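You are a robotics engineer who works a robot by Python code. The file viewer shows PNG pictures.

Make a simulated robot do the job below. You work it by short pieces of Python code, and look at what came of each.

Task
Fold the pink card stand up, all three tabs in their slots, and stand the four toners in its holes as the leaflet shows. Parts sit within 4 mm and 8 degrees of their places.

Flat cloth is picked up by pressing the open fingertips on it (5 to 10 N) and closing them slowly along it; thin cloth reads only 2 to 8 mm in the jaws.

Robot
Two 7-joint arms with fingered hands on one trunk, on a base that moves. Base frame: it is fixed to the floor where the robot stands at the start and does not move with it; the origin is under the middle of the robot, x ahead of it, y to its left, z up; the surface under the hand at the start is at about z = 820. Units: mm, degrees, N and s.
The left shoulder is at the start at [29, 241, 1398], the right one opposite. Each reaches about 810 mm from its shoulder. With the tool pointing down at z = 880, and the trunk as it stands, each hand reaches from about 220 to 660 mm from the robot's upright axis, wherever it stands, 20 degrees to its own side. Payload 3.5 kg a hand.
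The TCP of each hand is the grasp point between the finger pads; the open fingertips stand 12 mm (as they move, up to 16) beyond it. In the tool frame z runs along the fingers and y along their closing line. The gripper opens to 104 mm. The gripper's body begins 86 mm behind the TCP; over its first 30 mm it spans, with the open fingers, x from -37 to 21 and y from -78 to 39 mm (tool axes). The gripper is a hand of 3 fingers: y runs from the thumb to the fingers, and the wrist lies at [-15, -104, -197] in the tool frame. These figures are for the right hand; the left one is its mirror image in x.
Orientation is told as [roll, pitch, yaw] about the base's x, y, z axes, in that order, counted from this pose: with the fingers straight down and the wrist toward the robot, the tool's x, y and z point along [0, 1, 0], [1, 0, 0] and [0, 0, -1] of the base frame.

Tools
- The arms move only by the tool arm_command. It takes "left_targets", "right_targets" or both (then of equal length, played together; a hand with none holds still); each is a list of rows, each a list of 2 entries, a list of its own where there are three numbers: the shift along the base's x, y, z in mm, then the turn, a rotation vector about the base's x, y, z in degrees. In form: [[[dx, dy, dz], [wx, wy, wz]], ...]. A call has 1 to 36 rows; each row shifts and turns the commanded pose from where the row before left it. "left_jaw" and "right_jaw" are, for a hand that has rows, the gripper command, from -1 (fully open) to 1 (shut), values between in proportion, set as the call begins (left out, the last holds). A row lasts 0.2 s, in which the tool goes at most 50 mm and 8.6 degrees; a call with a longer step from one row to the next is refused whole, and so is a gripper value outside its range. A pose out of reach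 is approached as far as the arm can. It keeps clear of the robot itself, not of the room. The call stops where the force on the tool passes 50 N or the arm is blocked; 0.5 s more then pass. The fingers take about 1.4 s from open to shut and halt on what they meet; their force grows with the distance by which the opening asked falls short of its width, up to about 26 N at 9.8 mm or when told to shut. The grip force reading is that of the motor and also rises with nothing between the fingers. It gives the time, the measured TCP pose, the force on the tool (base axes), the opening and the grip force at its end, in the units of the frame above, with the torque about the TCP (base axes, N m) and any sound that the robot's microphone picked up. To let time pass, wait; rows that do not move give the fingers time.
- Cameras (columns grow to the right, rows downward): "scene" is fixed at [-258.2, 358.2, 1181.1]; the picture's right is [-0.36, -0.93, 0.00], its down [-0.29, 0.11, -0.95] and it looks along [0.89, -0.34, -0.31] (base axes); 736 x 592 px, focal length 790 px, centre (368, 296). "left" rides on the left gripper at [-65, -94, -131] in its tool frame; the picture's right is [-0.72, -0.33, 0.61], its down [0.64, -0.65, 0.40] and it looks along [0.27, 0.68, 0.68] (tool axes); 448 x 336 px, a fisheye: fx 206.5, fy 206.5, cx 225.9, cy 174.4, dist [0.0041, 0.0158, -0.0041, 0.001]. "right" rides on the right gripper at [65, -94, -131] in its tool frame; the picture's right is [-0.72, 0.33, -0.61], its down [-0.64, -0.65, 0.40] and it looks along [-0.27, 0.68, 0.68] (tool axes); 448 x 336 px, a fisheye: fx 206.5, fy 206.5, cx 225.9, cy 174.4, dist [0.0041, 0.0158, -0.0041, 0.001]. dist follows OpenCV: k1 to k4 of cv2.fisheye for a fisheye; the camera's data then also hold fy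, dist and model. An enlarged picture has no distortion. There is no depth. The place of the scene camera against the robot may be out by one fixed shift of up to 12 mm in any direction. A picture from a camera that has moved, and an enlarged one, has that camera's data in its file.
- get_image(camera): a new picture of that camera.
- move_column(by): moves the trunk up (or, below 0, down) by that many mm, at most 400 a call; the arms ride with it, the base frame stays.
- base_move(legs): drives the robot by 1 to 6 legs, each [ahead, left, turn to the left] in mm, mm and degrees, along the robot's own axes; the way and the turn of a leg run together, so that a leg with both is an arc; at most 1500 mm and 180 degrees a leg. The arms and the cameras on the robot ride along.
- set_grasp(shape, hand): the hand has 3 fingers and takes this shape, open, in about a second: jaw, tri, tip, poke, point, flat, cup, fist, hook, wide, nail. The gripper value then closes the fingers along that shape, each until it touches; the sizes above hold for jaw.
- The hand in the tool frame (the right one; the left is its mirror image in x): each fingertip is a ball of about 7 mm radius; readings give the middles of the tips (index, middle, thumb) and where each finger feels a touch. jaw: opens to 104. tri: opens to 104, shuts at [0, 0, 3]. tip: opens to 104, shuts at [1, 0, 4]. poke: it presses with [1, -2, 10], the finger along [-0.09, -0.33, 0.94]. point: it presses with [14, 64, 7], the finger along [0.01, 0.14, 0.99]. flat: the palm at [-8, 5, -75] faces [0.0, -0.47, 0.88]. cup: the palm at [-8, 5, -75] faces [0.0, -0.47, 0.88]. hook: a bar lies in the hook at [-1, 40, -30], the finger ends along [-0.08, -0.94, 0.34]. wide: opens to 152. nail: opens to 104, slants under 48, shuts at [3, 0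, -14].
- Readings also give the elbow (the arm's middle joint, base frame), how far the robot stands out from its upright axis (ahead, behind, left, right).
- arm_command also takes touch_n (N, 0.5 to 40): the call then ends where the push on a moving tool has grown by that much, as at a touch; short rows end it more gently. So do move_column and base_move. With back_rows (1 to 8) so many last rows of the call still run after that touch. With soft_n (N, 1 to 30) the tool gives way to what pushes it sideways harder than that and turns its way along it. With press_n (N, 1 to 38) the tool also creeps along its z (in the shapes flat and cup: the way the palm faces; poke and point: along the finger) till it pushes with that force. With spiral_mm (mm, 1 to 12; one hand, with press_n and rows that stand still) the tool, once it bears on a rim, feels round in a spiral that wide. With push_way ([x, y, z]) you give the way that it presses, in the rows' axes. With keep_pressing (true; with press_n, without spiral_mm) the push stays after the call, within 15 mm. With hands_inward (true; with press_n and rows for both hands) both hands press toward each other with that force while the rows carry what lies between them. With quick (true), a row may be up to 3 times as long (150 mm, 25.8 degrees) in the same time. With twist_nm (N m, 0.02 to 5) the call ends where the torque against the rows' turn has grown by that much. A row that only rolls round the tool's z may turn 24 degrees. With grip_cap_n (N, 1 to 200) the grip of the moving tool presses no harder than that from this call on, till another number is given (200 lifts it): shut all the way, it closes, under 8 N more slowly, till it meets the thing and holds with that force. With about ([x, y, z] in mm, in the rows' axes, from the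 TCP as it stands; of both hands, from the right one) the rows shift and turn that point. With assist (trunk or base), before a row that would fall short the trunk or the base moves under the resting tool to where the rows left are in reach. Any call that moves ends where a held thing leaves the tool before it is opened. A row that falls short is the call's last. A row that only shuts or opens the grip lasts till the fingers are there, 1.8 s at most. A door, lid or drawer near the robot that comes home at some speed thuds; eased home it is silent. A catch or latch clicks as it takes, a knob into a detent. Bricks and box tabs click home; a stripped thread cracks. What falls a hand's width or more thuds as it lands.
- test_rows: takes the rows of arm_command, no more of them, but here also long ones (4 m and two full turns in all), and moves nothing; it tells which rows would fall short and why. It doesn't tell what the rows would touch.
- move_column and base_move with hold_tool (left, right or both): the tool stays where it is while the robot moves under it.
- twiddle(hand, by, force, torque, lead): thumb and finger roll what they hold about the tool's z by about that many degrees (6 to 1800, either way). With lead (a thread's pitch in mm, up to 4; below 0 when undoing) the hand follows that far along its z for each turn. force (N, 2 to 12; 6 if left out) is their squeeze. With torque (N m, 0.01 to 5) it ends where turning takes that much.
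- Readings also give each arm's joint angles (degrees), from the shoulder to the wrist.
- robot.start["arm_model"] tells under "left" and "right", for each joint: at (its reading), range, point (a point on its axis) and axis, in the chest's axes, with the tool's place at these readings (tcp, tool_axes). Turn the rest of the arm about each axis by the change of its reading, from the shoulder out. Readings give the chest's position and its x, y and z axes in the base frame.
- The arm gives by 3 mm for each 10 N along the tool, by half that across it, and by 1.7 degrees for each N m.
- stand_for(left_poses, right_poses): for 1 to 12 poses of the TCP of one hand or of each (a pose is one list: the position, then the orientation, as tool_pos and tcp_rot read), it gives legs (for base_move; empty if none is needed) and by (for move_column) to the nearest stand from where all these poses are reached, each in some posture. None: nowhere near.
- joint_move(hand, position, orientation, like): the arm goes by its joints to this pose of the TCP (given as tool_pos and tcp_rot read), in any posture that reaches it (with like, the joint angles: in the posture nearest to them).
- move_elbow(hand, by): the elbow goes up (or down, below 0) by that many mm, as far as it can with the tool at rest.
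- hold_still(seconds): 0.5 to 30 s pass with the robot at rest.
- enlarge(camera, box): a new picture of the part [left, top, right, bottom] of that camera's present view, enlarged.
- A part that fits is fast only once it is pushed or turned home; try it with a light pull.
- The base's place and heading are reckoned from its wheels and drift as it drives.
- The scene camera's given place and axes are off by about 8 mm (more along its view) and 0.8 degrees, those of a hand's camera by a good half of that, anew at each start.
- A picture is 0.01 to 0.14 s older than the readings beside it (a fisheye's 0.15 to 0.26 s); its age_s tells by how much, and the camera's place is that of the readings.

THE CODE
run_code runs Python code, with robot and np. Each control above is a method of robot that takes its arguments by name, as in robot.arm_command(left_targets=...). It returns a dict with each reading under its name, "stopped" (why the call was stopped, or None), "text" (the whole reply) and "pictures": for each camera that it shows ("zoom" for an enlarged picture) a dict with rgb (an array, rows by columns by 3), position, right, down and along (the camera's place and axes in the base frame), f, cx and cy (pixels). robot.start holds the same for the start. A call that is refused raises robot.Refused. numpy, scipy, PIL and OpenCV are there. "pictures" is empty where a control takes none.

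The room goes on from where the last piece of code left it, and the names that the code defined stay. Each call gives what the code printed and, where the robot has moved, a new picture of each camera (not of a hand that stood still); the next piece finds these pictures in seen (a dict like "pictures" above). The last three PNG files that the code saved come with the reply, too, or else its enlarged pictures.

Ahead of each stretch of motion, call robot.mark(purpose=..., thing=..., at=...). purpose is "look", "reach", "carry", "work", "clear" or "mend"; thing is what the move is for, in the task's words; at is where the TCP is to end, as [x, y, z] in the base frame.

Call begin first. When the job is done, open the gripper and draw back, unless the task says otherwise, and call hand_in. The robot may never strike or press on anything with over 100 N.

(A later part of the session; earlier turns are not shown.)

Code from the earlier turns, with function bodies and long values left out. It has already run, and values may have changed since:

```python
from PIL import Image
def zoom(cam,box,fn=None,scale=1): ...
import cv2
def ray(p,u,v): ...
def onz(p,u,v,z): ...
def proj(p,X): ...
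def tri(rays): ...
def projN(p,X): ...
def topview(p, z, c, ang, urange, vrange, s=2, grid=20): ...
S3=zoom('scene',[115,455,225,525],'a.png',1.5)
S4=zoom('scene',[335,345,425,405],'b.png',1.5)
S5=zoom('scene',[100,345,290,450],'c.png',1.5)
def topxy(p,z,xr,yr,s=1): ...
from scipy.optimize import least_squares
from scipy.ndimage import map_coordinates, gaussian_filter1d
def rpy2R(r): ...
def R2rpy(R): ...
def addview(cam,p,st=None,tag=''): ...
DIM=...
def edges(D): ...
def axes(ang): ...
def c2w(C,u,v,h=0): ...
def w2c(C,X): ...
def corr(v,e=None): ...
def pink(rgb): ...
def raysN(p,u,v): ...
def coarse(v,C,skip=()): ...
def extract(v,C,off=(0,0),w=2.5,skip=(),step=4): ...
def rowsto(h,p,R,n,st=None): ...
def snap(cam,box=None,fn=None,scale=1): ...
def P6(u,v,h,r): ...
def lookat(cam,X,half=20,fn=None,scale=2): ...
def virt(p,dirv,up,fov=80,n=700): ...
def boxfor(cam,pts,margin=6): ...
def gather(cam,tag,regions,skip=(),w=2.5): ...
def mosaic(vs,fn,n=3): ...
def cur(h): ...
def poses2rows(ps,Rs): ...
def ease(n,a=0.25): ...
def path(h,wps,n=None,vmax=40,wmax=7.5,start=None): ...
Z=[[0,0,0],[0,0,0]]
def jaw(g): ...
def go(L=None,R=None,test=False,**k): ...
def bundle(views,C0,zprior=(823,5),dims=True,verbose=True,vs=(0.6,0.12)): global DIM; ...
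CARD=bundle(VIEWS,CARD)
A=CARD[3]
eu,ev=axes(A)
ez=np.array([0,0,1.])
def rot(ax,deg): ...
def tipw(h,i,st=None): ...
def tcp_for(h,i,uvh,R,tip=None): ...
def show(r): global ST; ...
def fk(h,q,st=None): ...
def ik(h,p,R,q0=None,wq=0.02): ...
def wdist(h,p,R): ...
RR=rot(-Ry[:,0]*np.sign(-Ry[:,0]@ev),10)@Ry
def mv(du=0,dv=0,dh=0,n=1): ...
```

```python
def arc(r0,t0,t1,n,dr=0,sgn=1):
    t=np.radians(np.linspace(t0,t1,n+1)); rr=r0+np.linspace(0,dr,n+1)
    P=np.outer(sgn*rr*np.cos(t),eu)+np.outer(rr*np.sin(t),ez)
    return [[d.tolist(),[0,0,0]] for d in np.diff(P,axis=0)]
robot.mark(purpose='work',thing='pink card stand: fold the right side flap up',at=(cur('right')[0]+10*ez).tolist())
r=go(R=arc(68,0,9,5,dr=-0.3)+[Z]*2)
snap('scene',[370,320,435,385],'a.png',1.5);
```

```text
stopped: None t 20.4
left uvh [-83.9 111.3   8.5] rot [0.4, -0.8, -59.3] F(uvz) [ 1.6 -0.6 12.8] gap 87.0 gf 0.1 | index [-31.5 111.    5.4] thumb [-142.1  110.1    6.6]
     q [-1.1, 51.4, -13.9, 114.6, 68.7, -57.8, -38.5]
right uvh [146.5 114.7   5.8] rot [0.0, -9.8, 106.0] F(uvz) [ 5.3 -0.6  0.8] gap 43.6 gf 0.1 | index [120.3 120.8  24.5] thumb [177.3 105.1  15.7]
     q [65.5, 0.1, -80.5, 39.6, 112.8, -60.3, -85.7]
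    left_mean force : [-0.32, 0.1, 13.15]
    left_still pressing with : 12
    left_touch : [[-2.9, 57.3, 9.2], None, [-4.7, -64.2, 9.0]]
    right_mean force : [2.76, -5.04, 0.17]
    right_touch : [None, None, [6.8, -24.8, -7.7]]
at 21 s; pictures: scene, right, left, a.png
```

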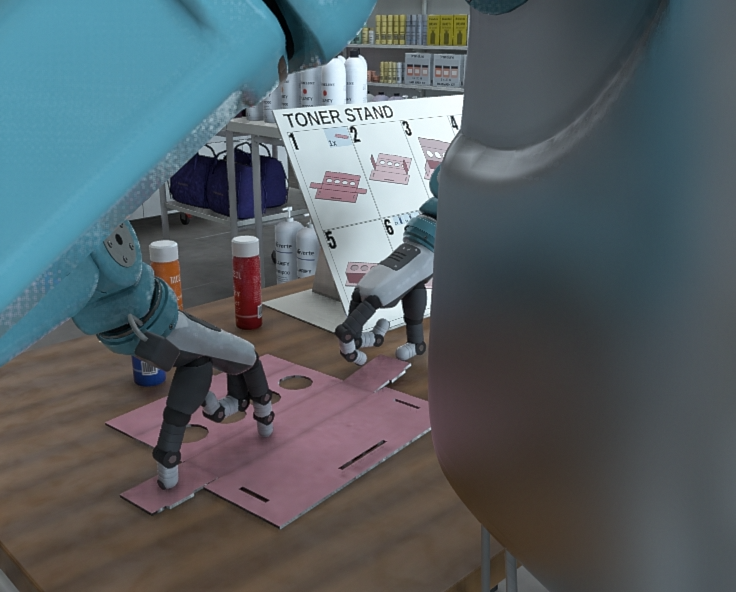

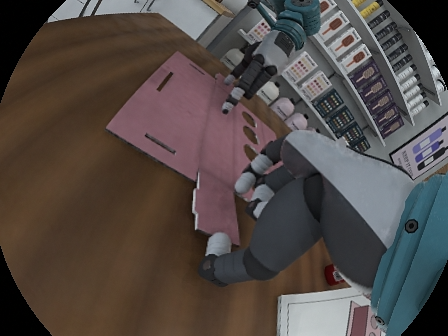

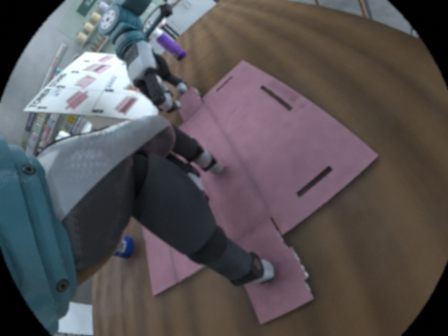

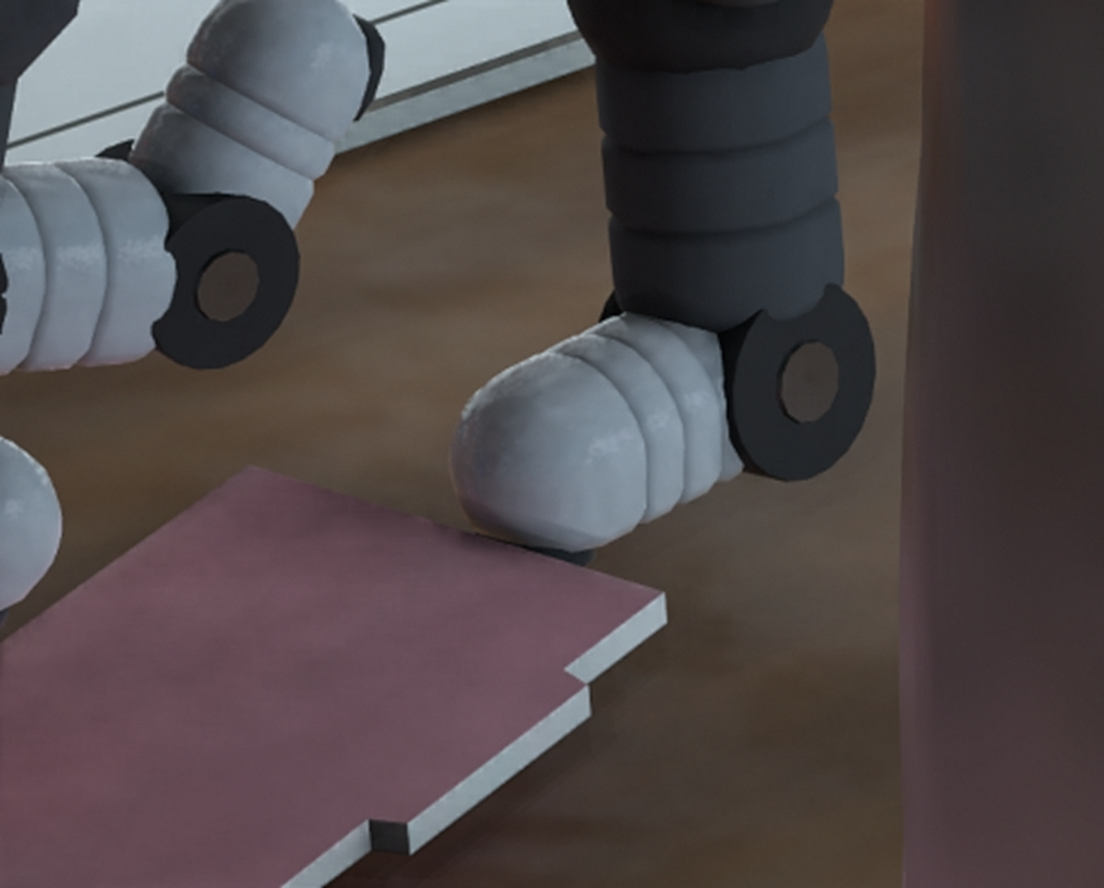

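```python
robot.mark(purpose='work',thing='pink card stand: fold the right side flap up',at=(cur('right')[0]+33*ez-15*eu).tolist())
r=go(R=arc(68,9,40,7,dr=0.6)+[Z]*2)
snap('scene',[335,290,440,400],'a.png',1.5);
```

```text
stopped: None t 22.7
left uvh [-84.2 111.1   8.8] rot [0.3, -0.8, -59.2] F(uvz) [ 0.3 -1.3 13.5] gap 87.2 gf 0.0 | index [-33.5 111.6   6.1] thumb [-141.5  111.6    6.9]
     q [-1.2, 51.4, -13.8, 114.7, 68.7, -57.7, -38.4]
right uvh [129.9 115.6  38.3] rot [0.1, -9.7, 105.9] F(uvz) [-0.2  0.1  0.5] gap 43.9 gf 0.0 | index [103.6 121.7  56.9] thumb [160.7 105.9  48.2]
     q [67.8, 3.1, -81.1, 50.3, 110.4, -58.7, -76.3]
    left_mean force : [0.1, -1.01, 12.97]
    left_still pressing with : 12
    left_touch : [[-1.9, 56.3, 9.2], None, [-3.4, -62.5, 8.6]]
    right_mean force : [-0.13, 0.03, 0.26]
at 23 s; pictures: scene, right, a.png
```

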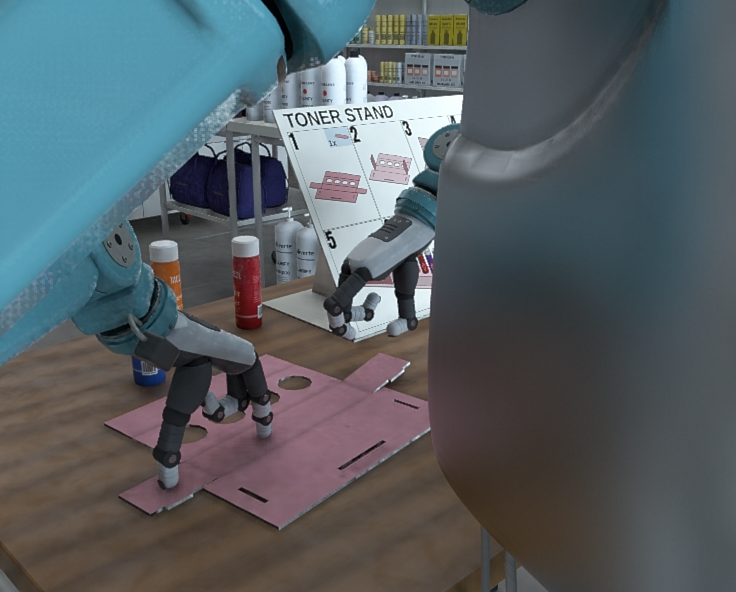

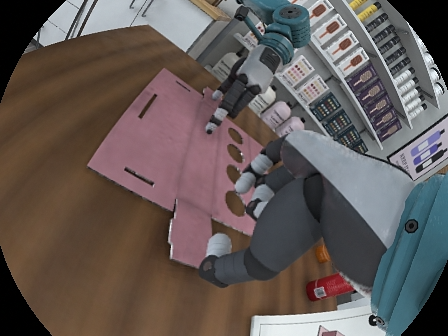

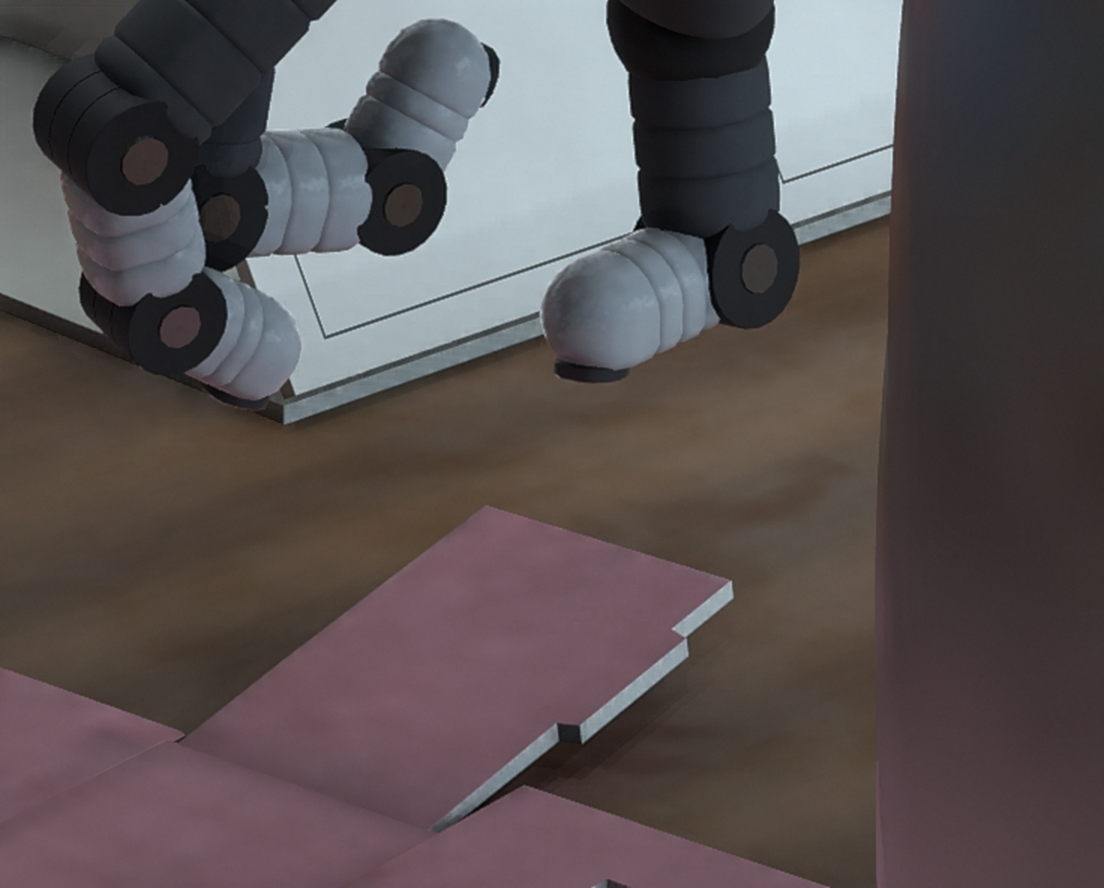

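```python
CARD0=CARD.copy()
def rect(v,C,ur,vr,s,h=0):
    p=corr(v); us=np.arange(ur[0],ur[1],1/s); vs=np.arange(vr[1],vr[0],-1/s); U,V=np.meshgrid(us,vs)
    mu,mv_=projN(p,c2w(C,U,V,h)); im=cv2.remap(v['rgb'],mu.astype(np.float32),mv_.astype(np.float32),cv2.INTER_CUBIC)
    im=np.clip((im.astype(float)-20)*1.7,0,255).astype(np.uint8)
    for u in range(int(np.ceil(ur[0]/5))*5,int(ur[1]),5):
        x=int(round((u-ur[0])*s)); cv2.line(im,(x,0),(x,6),(255,255,0),1)
        if u%10==0: cv2.putText(im,str(u),(x-12,18),0,0.35,(255,255,0),1)
    for w in range(int(np.ceil(vr[0]/5))*5,int(vr[1]),5):
        y=int(round((vr[1]-w)*s)); cv2.line(im,(0,y),(6,y),(255,255,0),1)
        if w%10==0: cv2.putText(im,str(w),(8,y+4),0,0.35,(255,255,0),1)
    return im
def sv(p): d=dict(p); d['cam']='scene'; return d
Image.fromarray(rect(sv(S3),CARD0,(-180,-95),(75,145),12)).save('a.png')
Image.fromarray(rect(sv(S4),CARD0,(95,180),(75,145),12)).save('b.png')
Image.fromarray(rect(sv(S5),CARD0,(-120,0),(125,260),7)).save('c.png')
```

```text
at 23 s; pictures: a.png, b.png, c.png
```

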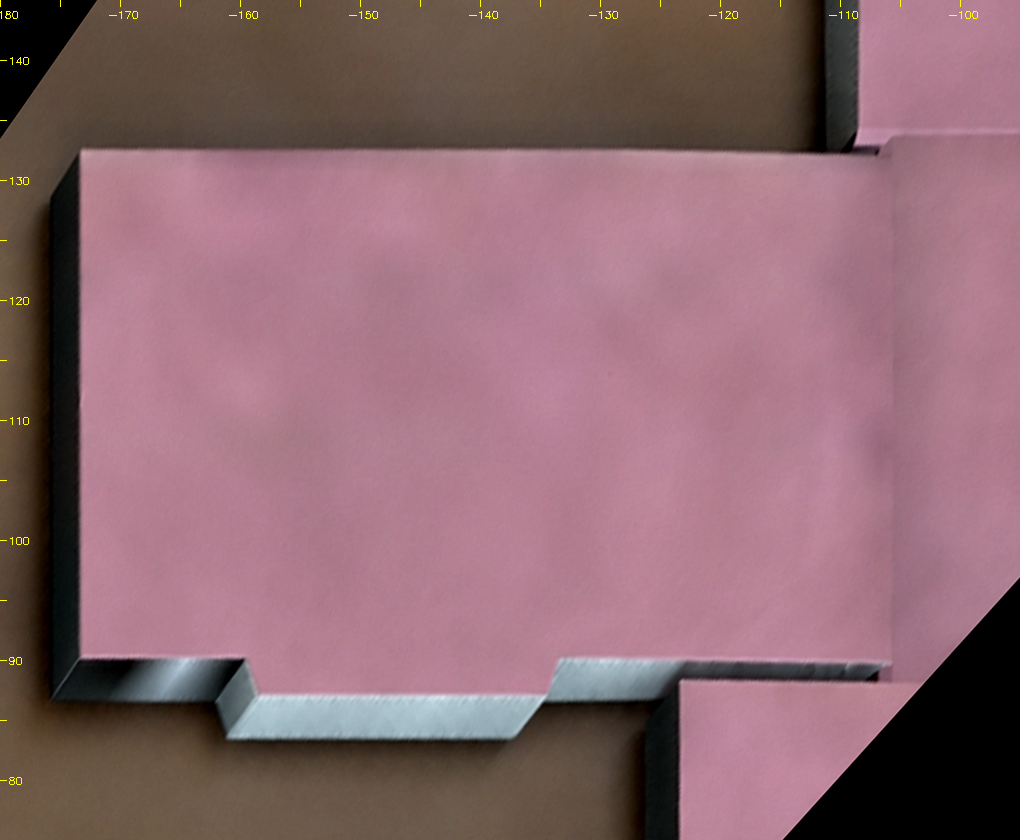

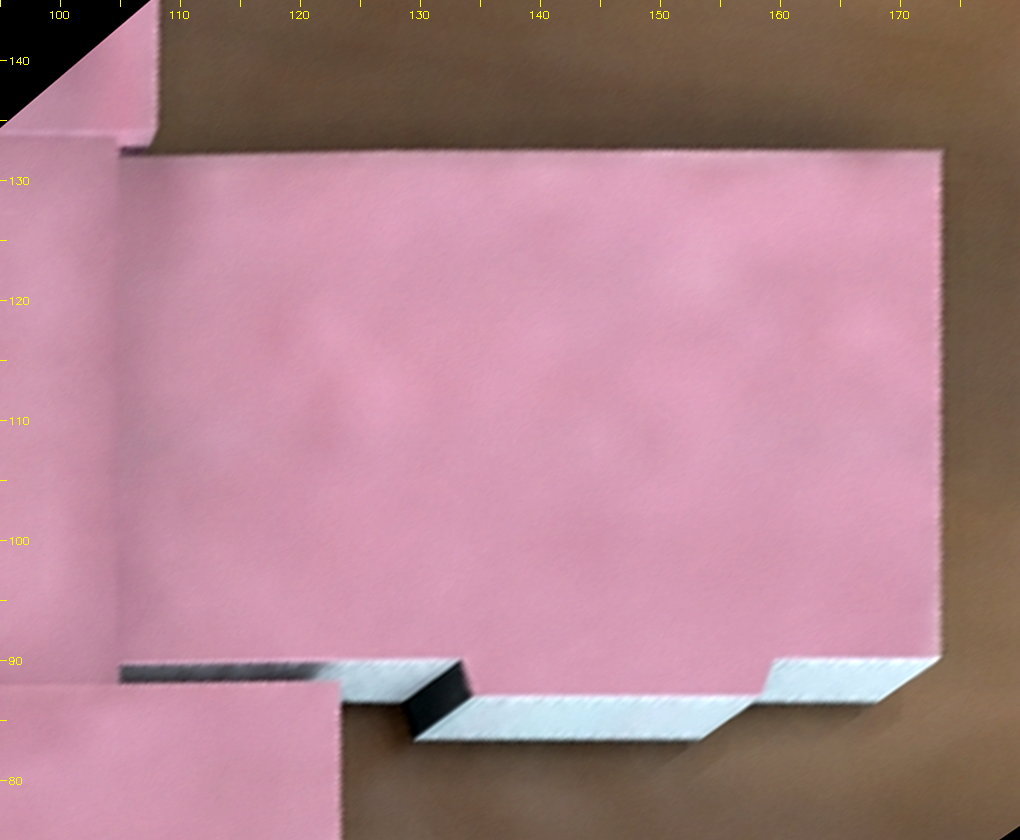

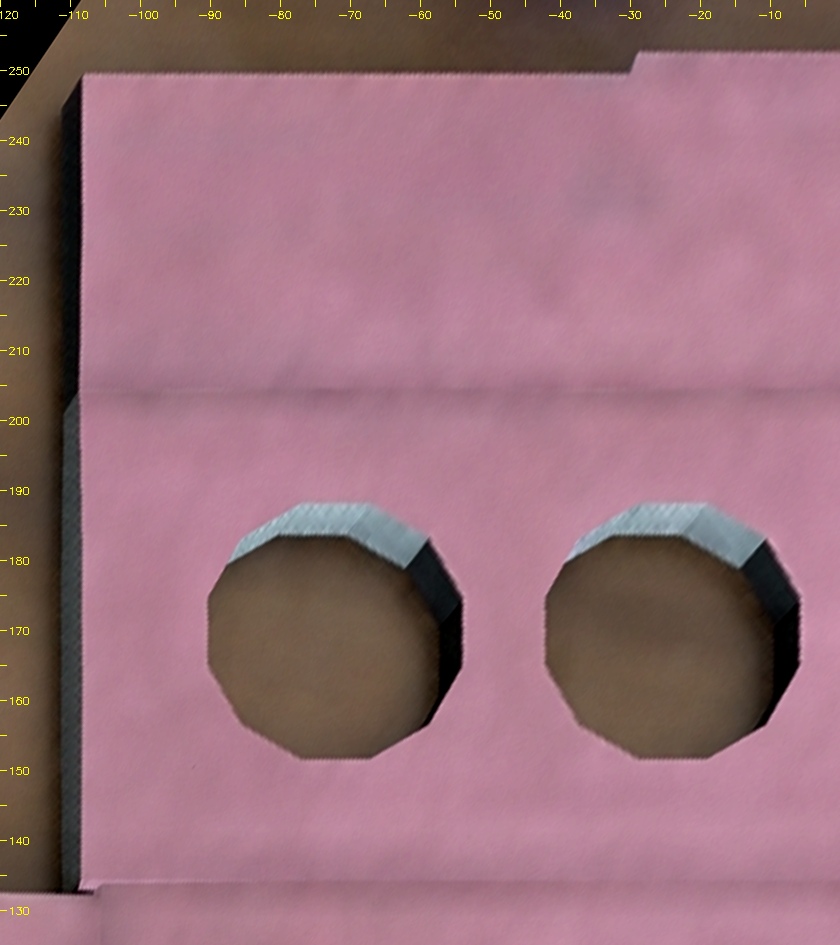

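```python
G=dict(uw=105.3,vb=88.3,vt=134.5,vf=204.5,hz=-1.5)
ANG=dict(wl=0.,wr=13.,b=0.,t=0.,f=0.)
def rotpt(P,o,ax,deg): return (P-o)@rot(ax,deg).T+o
def fold(panel,P,a=None):
    a=a or ANG; P=np.array(P,float); hz=G['hz']; U=[1,0,0]
    if panel=='base': return P
    if panel=='wr': P=rotpt(P,np.array([G['uw'],0,hz]),[0,-1,0],a['wr'])
    if panel=='wl': P=rotpt(P,np.array([-G['uw'],0,hz]),[0,1,0],a['wl'])
    if panel=='f': P=rotpt(P,np.array([0,G['vf'],hz]),U,a['f'])
    if panel in('f','t'): P=rotpt(P,np.array([0,G['vt'],hz]),U,a['t'])
    return rotpt(P,np.array([0,G['vb'],hz]),U,a['b'])
def W(P,C=None):
    P=np.array(P,float); return c2w(CARD if C is None else C,P[...,0],P[...,1],P[...,2])
wing=[(105.3,90.1),(133.5,90.1),(134.5,87.1),(158.6,87.1),(159.6,90.1),(173.5,90.1),(173.5,132.6),(105.3,132.6)]
POLY={'base':[[(-123.5,0),(123.5,0),(123.5,88.3),(-123.5,88.3)],[(-31.9,15.8),(31.9,15.8),(31.9,20.5),(-31.9,20.5)]]+[[(s*103,31.4),(s*107.65,31.4),(s*107.65,63.2),(s*103,63.2)] for s in(-1,1)],
 'b':[[(-105.3,88.3),(105.3,88.3),(105.3,134.5),(-105.3,134.5)]],'wr':[wing],'wl':[[(-u,v) for u,v in wing]],
 't':[[(-108.5,134.5),(108.5,134.5),(108.5,204.5),(-108.5,204.5)]]+[[((i-1.5)*48.14+18.9*np.cos(a),169.85+18.9*np.sin(a)) for a in np.radians(15+30*np.arange(12))] for i in range(4)],
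 'f':[[(-108.5,204.5),(108.5,204.5),(108.5,249.5),(29.8,249.5),(28.8,252.6),(-28.8,252.6),(-29.8,249.5),(-108.5,249.5)]]}
def overlay(v,fn=None,scale=1.5,panels=None,C=None,a=None,e=None):
    im=np.array(Image.fromarray(v['rgb']).resize((int(v['rgb'].shape[1]*scale),int(v['rgb'].shape[0]*scale)),Image.LANCZOS)); p=corr(v,e)
    for k in panels or POLY:
        for poly in POLY[k]:
            for h,col in((0,(0,255,0)),(-3,(0,200,255))):
                if h<0 and (k=='base'): continue
                Q=np.array([(u,w,h) for u,w in poly+poly[:1]]); Q=np.concatenate([np.linspace(Q[i],Q[i+1],8) for i in range(len(Q)-1)])
                X=W(fold(k,Q,a),C)
                if ((X-p['position'])@p['along']).min()<5: continue
                x,y=projN(p,X); pts=np.round((np.stack([x,y],1)+.5)*scale*16-8).astype(np.int32)
                cv2.polylines(im,[pts],False,col,1,cv2.LINE_AA,4)
    if fn: Image.fromarray(im).save(fn)
    return im
BASESKIP=('hole','far','tab','tside','w')
def fitbase(views,C,verbose=True):
    E=edges(DIM);P=np.array([e[1] for e in E]);N=np.array([e[3] for e in E])
    def res(x):
        Cn=np.array([x[0],x[1],C[2],x[2]]); r=[]
        for v in views:
            o=v['obs'];p=corr(v); d=raysN(p,o[:,1],o[:,2]); X=p['position']+d*((C[2]-p['position'][2])/d[:,2])[:,None]
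            i=o[:,0].astype(int); r.append(((w2c(Cn,X)[:,:2]-P[i])*N[i]).sum(1))
        return np.concatenate(r)
    s=least_squares(res,[C[0],C[1],C[3]],loss='cauchy',f_scale=0.3)
    Cn=np.array([s.x[0],s.x[1],C[2],s.x[2]])
    if verbose: print('base',np.round(Cn,2).tolist(),'shift uv from start',w2c(CARD0,Cn[:3])[:2],'n',len(s.fun),'med',np.round(np.median(np.abs(s.fun)),2))
    return Cn
def track(skip=BASESKIP,regions=((-125,0,0,90),(0,125,0,90))):
    global CARD,A,eu,ev
    vs=[snap('scene',boxfor('scene',[c2w(CARD,u,v) for u in r_[:2] for v in r_[2:]],12)) for r_ in regions]
    C=CARD
    for v in vs: extract(v,C,coarse(v,C,skip),skip=skip)
    C=fitbase(vs,C,False)
    for v in vs: extract(v,C,w=1.5,skip=skip)
    CARD=fitbase(vs,C); A=CARD[3]; eu,ev=axes(A); return vs
def fitang(obs,keys):
    # obs: (view,scale,panel,(u,v,h),(px,py))
    def res(x):
        a=dict(ANG); a.update(zip(keys,x))
        return np.concatenate([(proj(corr(v),W(fold(k,P,a)))+.5)*s-.5-np.array(px) for v,s,k,P,px in obs])
    s=least_squares(res,[ANG[k] for k in keys]); ANG.update(zip(keys,map(float,s.x))); print({k:round(a,2) for k,a in ANG.items()},'res px',s.fun)
vs=track()
v=snap('scene',[335,290,440,400])
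fitang([(v,1.5,'wr',(173.5,90.1,0),(732,581)),(v,1.5,'wr',(173.5,132.6,0),(486,506))],['wr'])
overlay(v,'a.png');
```

```text
base [303.5, 136.69, 823.08, 30.56] shift uv from start [-4.8 -0.5] n 183 med 0.07
{'wl': 0.0, 'wr': 10.08, 'b': 0.0, 't': 0.0, 'f': 0.0} res px [ 0.   0.3 -1.  -0.2]
at 26 s; pictures: a.png
```

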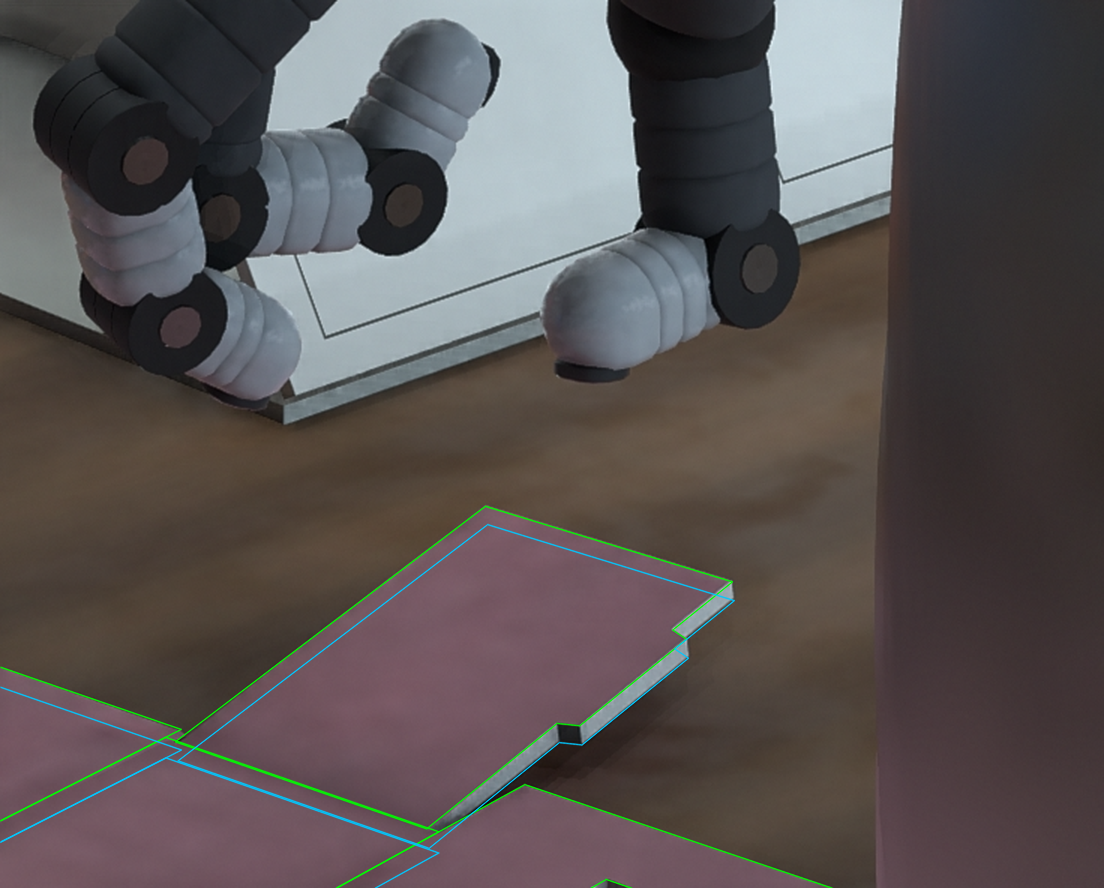

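```python
print('thumb px',(proj(corr(v),tipw('right',2))+.5)*1.5,'index',(proj(corr(v),tipw('right',0))+.5)*1.5)
TH=np.array([1.4,-30.1,-15.2])
def under(th,r=60,off=9.7):
    t=np.radians(th); return (r*np.cos(t)+off*np.sin(t),r*np.sin(t)-off*np.cos(t))
def wingpose(xy,R,sgn=1,v=109,tip=TH): return c2w(CARD,sgn*(G['uw']+xy[0]),v,G['hz']+xy[1])-R@tip
p0,Rc=cur('right')
wp=[(wingpose(q,RR,v=107),RR) for q in[(76,36),(81,18),(79,8.3)]]
rows1=path('right',wp,n=7)
pts=[(79,8.3),(76.5,8.0),(74.3,8.3),(73,12.5),(70.8,18.3),(67.8,23.5),(63.5,28),(57,32)]+[under(t) for t in(46,54,62,70,78,85,91,95)]
ps=[wingpose(q,RR,v=107+min(3,i*0.0)) for i,q in enumerate(pts)]
rows2=poses2rows(ps,[RR]*len(ps))
go(R=rows1+rows2,test=True)
robot.mark(purpose='mend',thing='pink card stand: get under the right side flap again',at=ps[0].tolist())
r=go(R=rows1)
v=snap('scene',[345,320,440,390]); overlay(v,'a.png');
```

```text
thumb px [600.8 319. ] index [241.3 352.9]
every row is in reach
right fingertips at the last pose, as now bent (base frame): [[436.0, 153.0, 892.0], [456.0, 119.0, 918.0], [452.0, 97.0, 882.0]]
stopped: None t 29.7
left uvh [-80.1 113.4   9.4] rot [0.4, -1.0, -59.4] F(uvz) [ 2.4  1.7 13.7] gap 85.9 gf 0.0 | index [-29.4 112.5   5.7] thumb [-137.4  111.     7.5]
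     q [-1.0, 51.4, -13.9, 114.6, 68.9, -57.8, -38.6]
right uvh [153.4 115.5  -3.3] rot [-0.2, -10.3, 105.9] F(uvz) [ 0.1 -0.3 -0.4] gap 43.9 gf 0.1 | index [127.3 121.3  15.6] thumb [184.3 105.9   6.3]
     q [64.0, -0.3, -78.1, 37.8, 111.4, -60.9, -87.9]
    left_still pressing with : 12
    left_touch : [[-3.3, 55.7, 10.2], None, [-3.9, -62.5, 8.2]]
at 30 s; pictures: scene, right, a.png
```

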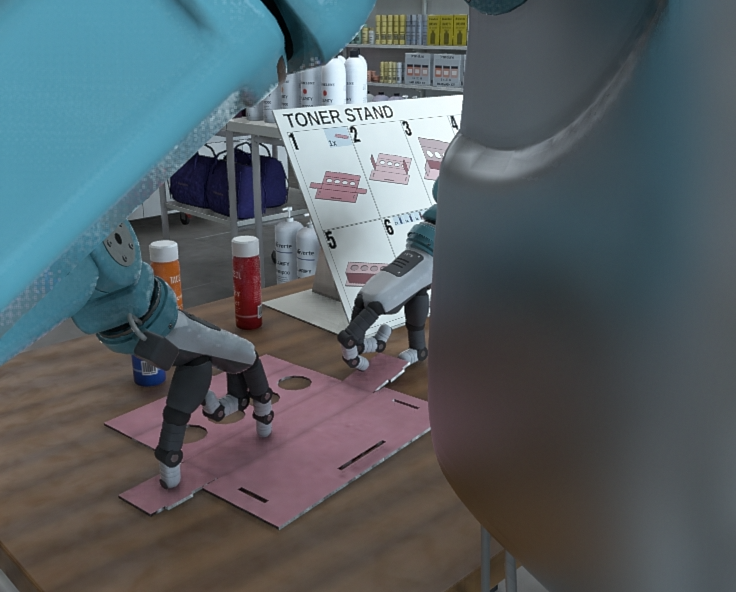

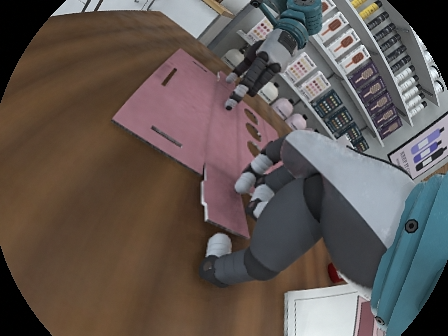

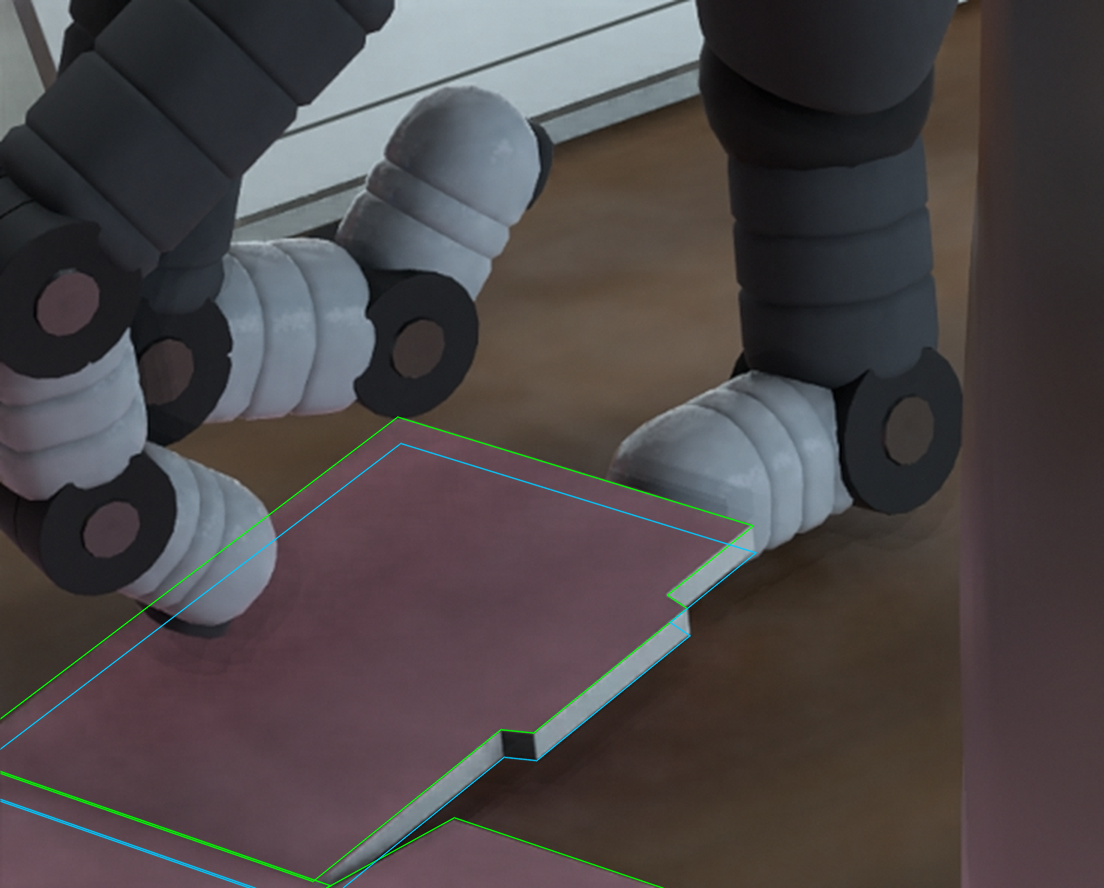

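```python
pts=[(79,8.3),(76.3,8.0),(73.8,8.3),(72.2,12.0),(69.8,17.5),(66.5,22.5),(62.5,27),(56.5,31.5)]+[under(t) for t in(46,54,62,70,78,85,91,95)]
ps=[wingpose(q,RR,v=107) for q in pts]
rows2=poses2rows(ps,[RR]*len(ps))
robot.mark(purpose='work',thing='pink card stand: fold the right side flap up',at=ps[-1].tolist())
r=go(R=rows2+[Z]*3,touch_n=14)
vs=track()
v=snap('scene',[300,285,420,400]); ANG['wr']=95; overlay(v,'a.png');
```

```text
stopped: None t 35.2
left uvh [-80.4 113.3   9.4] rot [0.2, -1.1, -59.4] F(uvz) [ 2.2  0.1 11.1] gap 86.4 gf 0.1 | index [-29.9 113.3   4.8] thumb [-137.6  111.     7.4]
     q [-1.0, 51.4, -13.8, 114.4, 69.1, -57.6, -38.9]
right uvh [ 78.2 116.9  49. ] rot [-0.2, -10.3, 105.9] F(uvz) [ 0.5 -0.4 -0.7] gap 43.9 gf 0.0 | index [ 52.  122.7  67.9] thumb [108.  107.9  58.4]
     q [68.1, 0.1, -83.6, 55.7, 107.4, -53.7, -68.1]
    left_mean force : [1.46, -1.41, 12.14]
    left_still pressing with : 12
    left_touch : [[-3.0, 55.0, 10.1], None, [-3.6, -61.9, 8.0]]
    right_mean force : [0.13, -0.11, -0.08]
    right_touch : [None, None, [7.1, -23.4, -9.0]]
base [303.48, 136.7, 823.08, 30.59] shift uv from start [-4.8 -0.5] n 185 med 0.05
at 36 s; pictures: scene, right, a.png
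```

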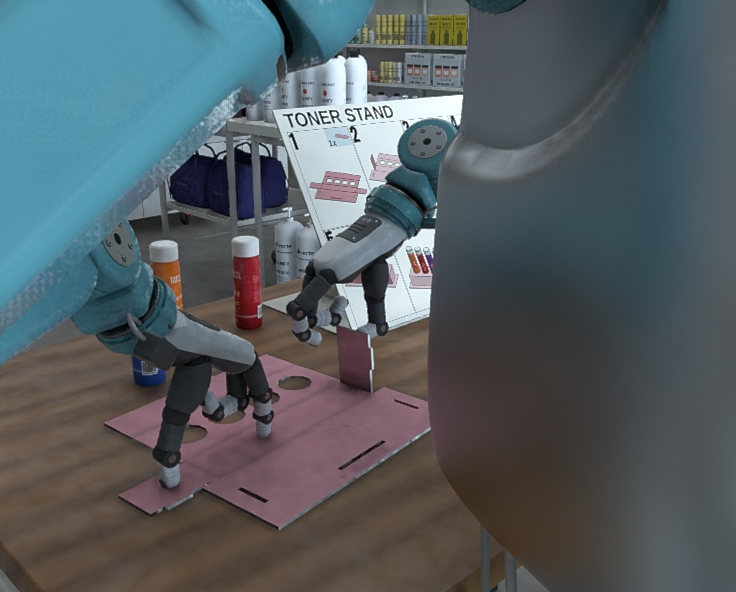

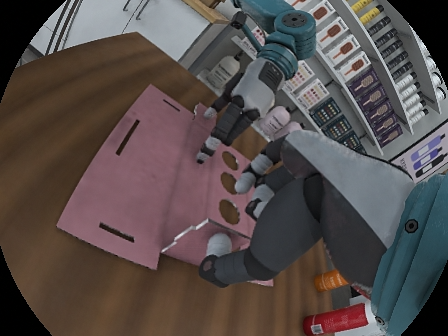

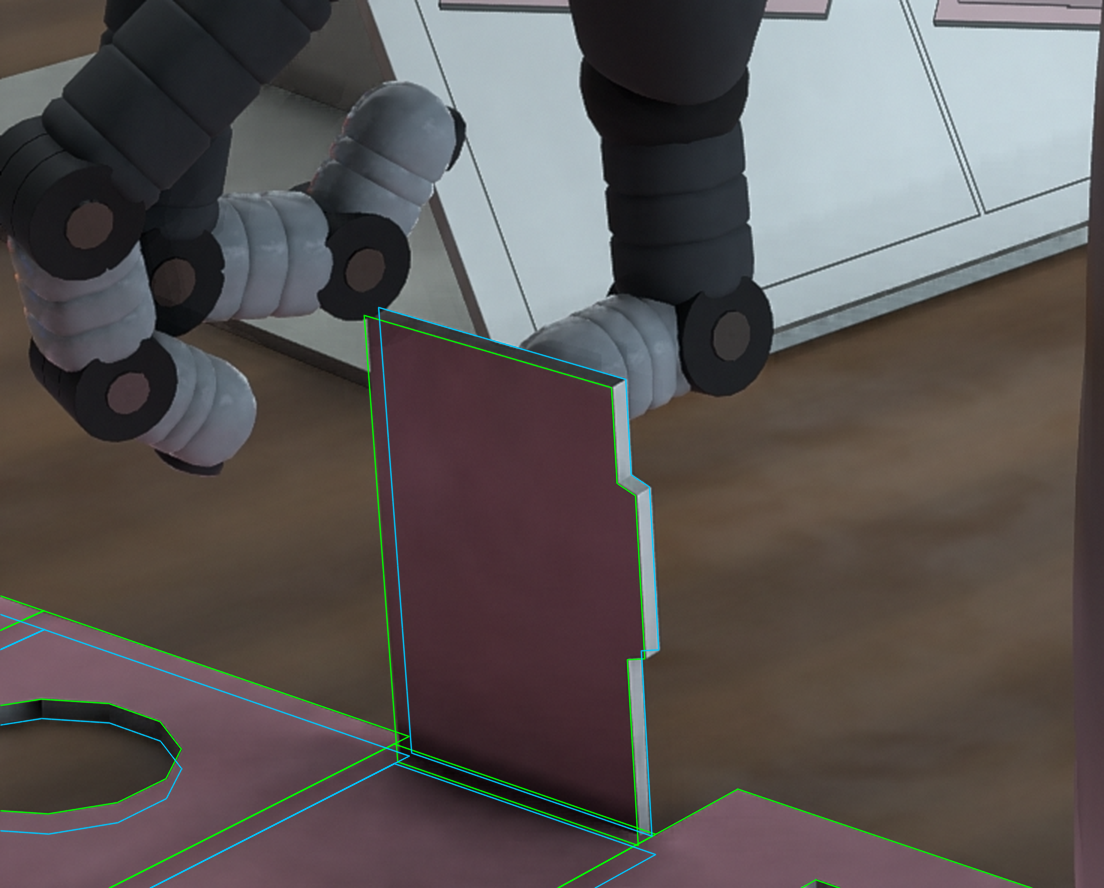

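```python
from scipy.ndimage import gaussian_filter
def scan(v,key,panel,segs,rng=8,step=0.1,center=None,quiet=False):
    p=corr(v); im=np.sqrt(gaussian_filter(v['rgb'].astype(float),(0.8,0.8,0))); c=ANG[key] if center is None else center
    As=np.arange(c-rng,c+rng,step); S=[]
    for x in As:
        a=dict(ANG);a[key]=x; s=0
        for P,Q in segs:
            pts=np.linspace(P,Q,max(4,int(np.linalg.norm(np.subtract(P,Q))))); px,py=projN(p,W(fold(panel,pts,a)))
            t=np.array([px[-1]-px[0],py[-1]-py[0]]);t/=np.linalg.norm(t);n=np.array([-t[1],t[0]])
            g=[map_coordinates(im[...,k],[py+n[1],px+n[0]],order=1,mode='nearest')-map_coordinates(im[...,k],[py-n[1],px-n[0]],order=1,mode='nearest') for k in range(3)]
            s+=np.sqrt(np.linalg.norm(g,axis=0)).sum()
        S.append(s)
    S=np.array(S); ANG[key]=float(As[S.argmax()])
    if not quiet: print(key,round(ANG[key],2),'peak/median',round(S.max()/np.median(S),2))
    return ANG[key]
def wsegs(s,far_h=0): return [((s*a,b,h),(s*c,d,h)) for h in(0,-3) for a,b,c,d in[(118,90.1,132,90.1),(136,87.1,157,87.1),(161,90.1,172,90.1),(173.5,92,173.5,131)]]+[((s*125,132.6,far_h),(s*172,132.6,far_h))]
scan(v,'wr','wr',wsegs(1)); loaded=ANG['wr']
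robot.mark(purpose='work',thing='pink card stand: set the right side flap upright',at=(cur('right')[0]+13*eu).tolist())
r=go(R=mv(13,0,0,n=3))
v=snap('scene',[300,285,420,400]); scan(v,'wr','wr',wsegs(1),rng=12,center=86); overlay(v,'a.png');
```

```text
wr 94.8 peak/median 3.56
stopped: None t 37.5
left uvh [-80.7 113.3   9.3] rot [0.2, -1.1, -59.4] F(uvz) [ 1.4  0.2 11.7] gap 84.9 gf 0.0 | index [-30.4 113.8   6.4] thumb [-137.9  111.     7.3]
     q [-1.1, 51.4, -13.8, 114.4, 69.1, -57.7, -38.9]
right uvh [ 91.8 116.6  49.2] rot [-0.2, -10.3, 105.9] F(uvz) [ 0.3 -0.1  0.2] gap 44.2 gf 0.1 | index [ 65.7 122.5  68.1] thumb [122.7 107.4  58. ]
     q [68.1, 1.2, -82.8, 55.4, 107.9, -54.8, -69.4]
    left_still pressing with : 12
    left_touch : [[-2.9, 55.1, 9.3], None, [-3.9, -61.3, 7.3]]
wr 83.2 peak/median 4.17
at 38 s; pictures: scene, right, a.png
```

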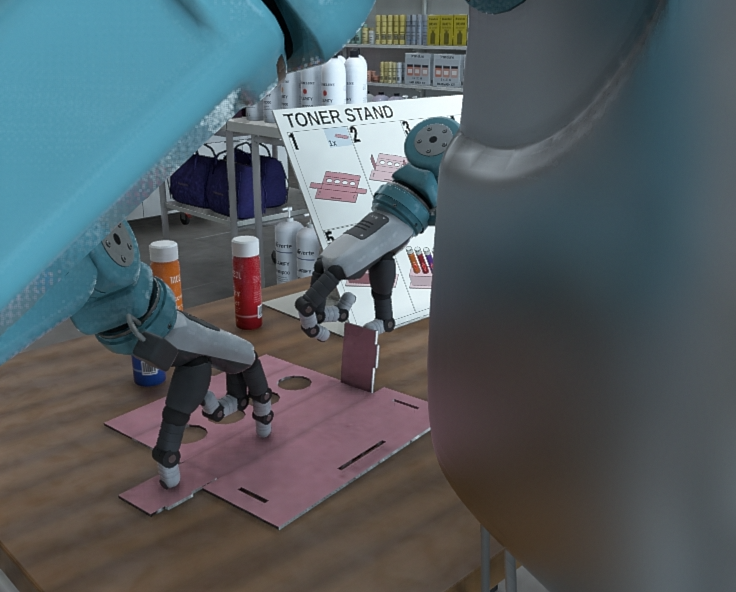

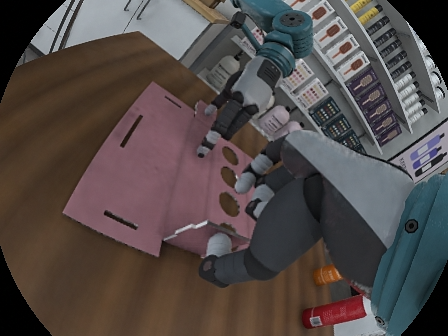

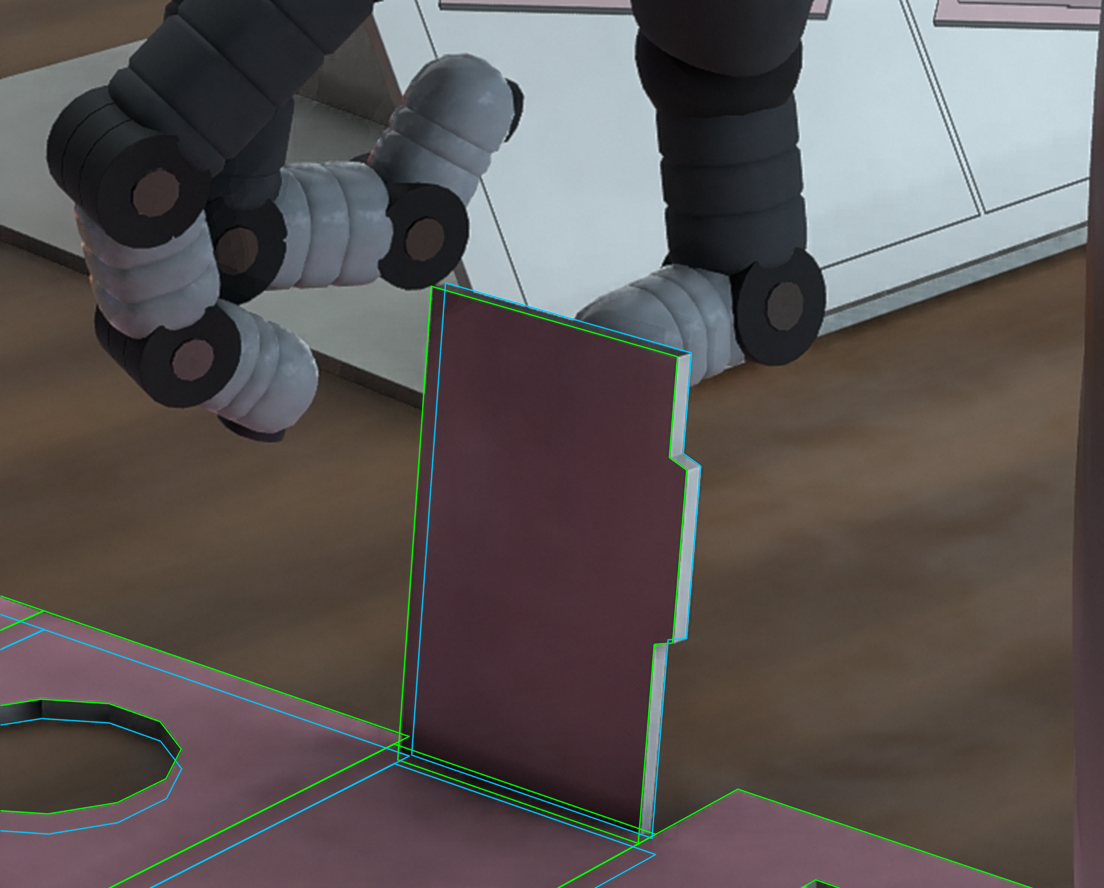

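```python
v2=snap('right',[185,205,255,275]); overlay(v2,'b.png',2,panels=['wr']);
Image.fromarray(v2['rgb']).resize((896,896),Image.LANCZOS).save('a.png')
```

```text
at 40 s; pictures: b.png, a.png
```

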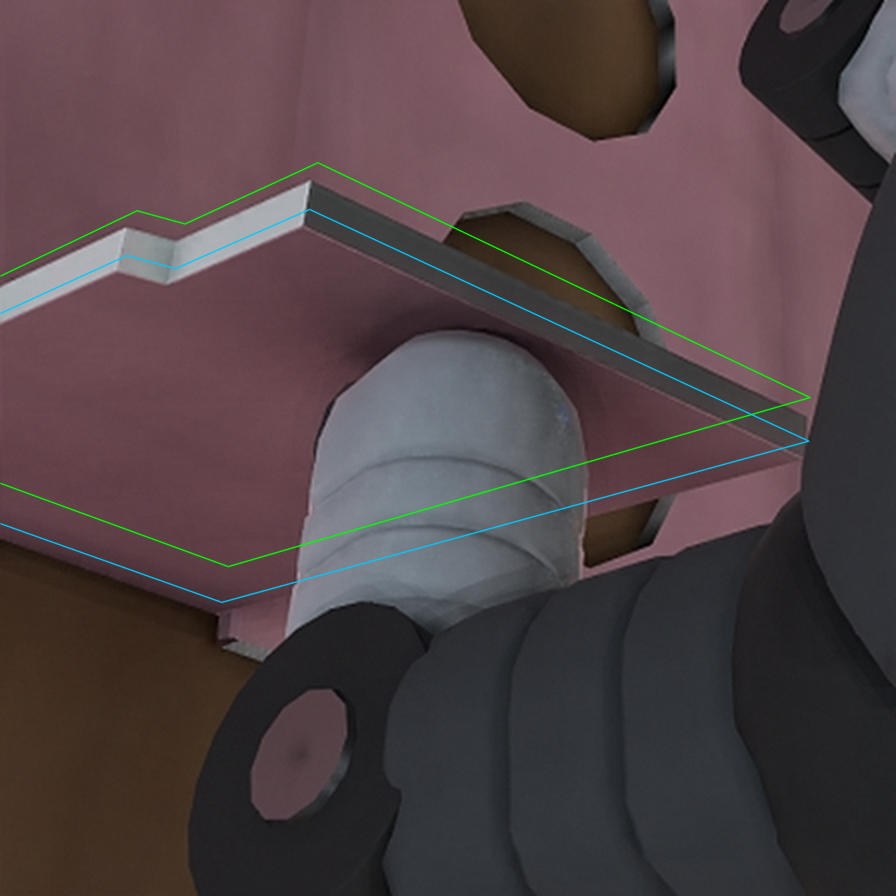

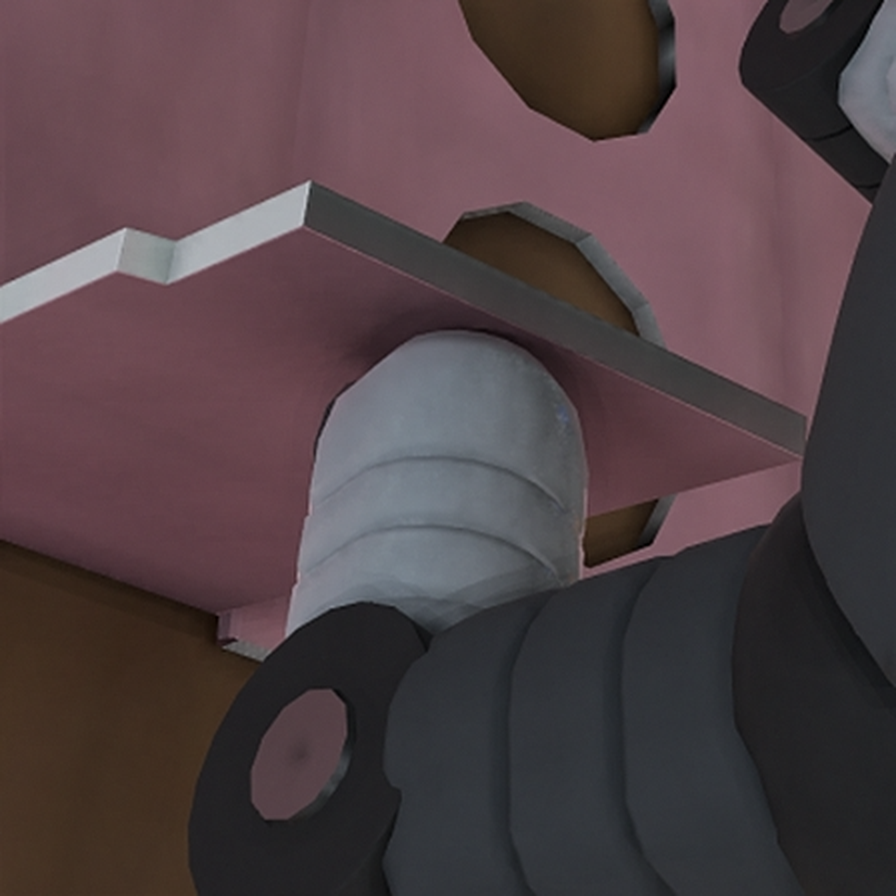

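```python
r=go(R=mv(8,0,-1,n=2))
v=snap('scene',[300,285,420,400]); scan(v,'wr','wr',wsegs(1),rng=12,center=80);
```

```text
stopped: None t 42.6
left uvh [-80.5 113.4   9.4] rot [0.3, -1.0, -59.3] F(uvz) [ 1.1  0.4 11.9] gap 86.6 gf 0.0 | index [-29.8 113.2   5.7] thumb [-137.8  111.     7.5]
     q [-1.1, 51.4, -13.8, 114.5, 69.1, -57.6, -38.9]
right uvh [ 99.2 116.5  49.5] rot [-0.2, -10.3, 106.0] F(uvz) [ 1.3 -0.4 -0.1] gap 44.2 gf 0.1 | index [ 73.  122.3  68.4] thumb [130.  107.3  58.3]
     q [68.0, 1.8, -82.2, 54.9, 108.2, -55.6, -70.6]
    left_still pressing with : 12
    left_touch : [[-2.7, 54.3, 10.5], None, [-3.1, -62.2, 8.0]]
wr 76.1 peak/median 4.42
at 43 s; pictures: scene, right, 123_zoom.png
```

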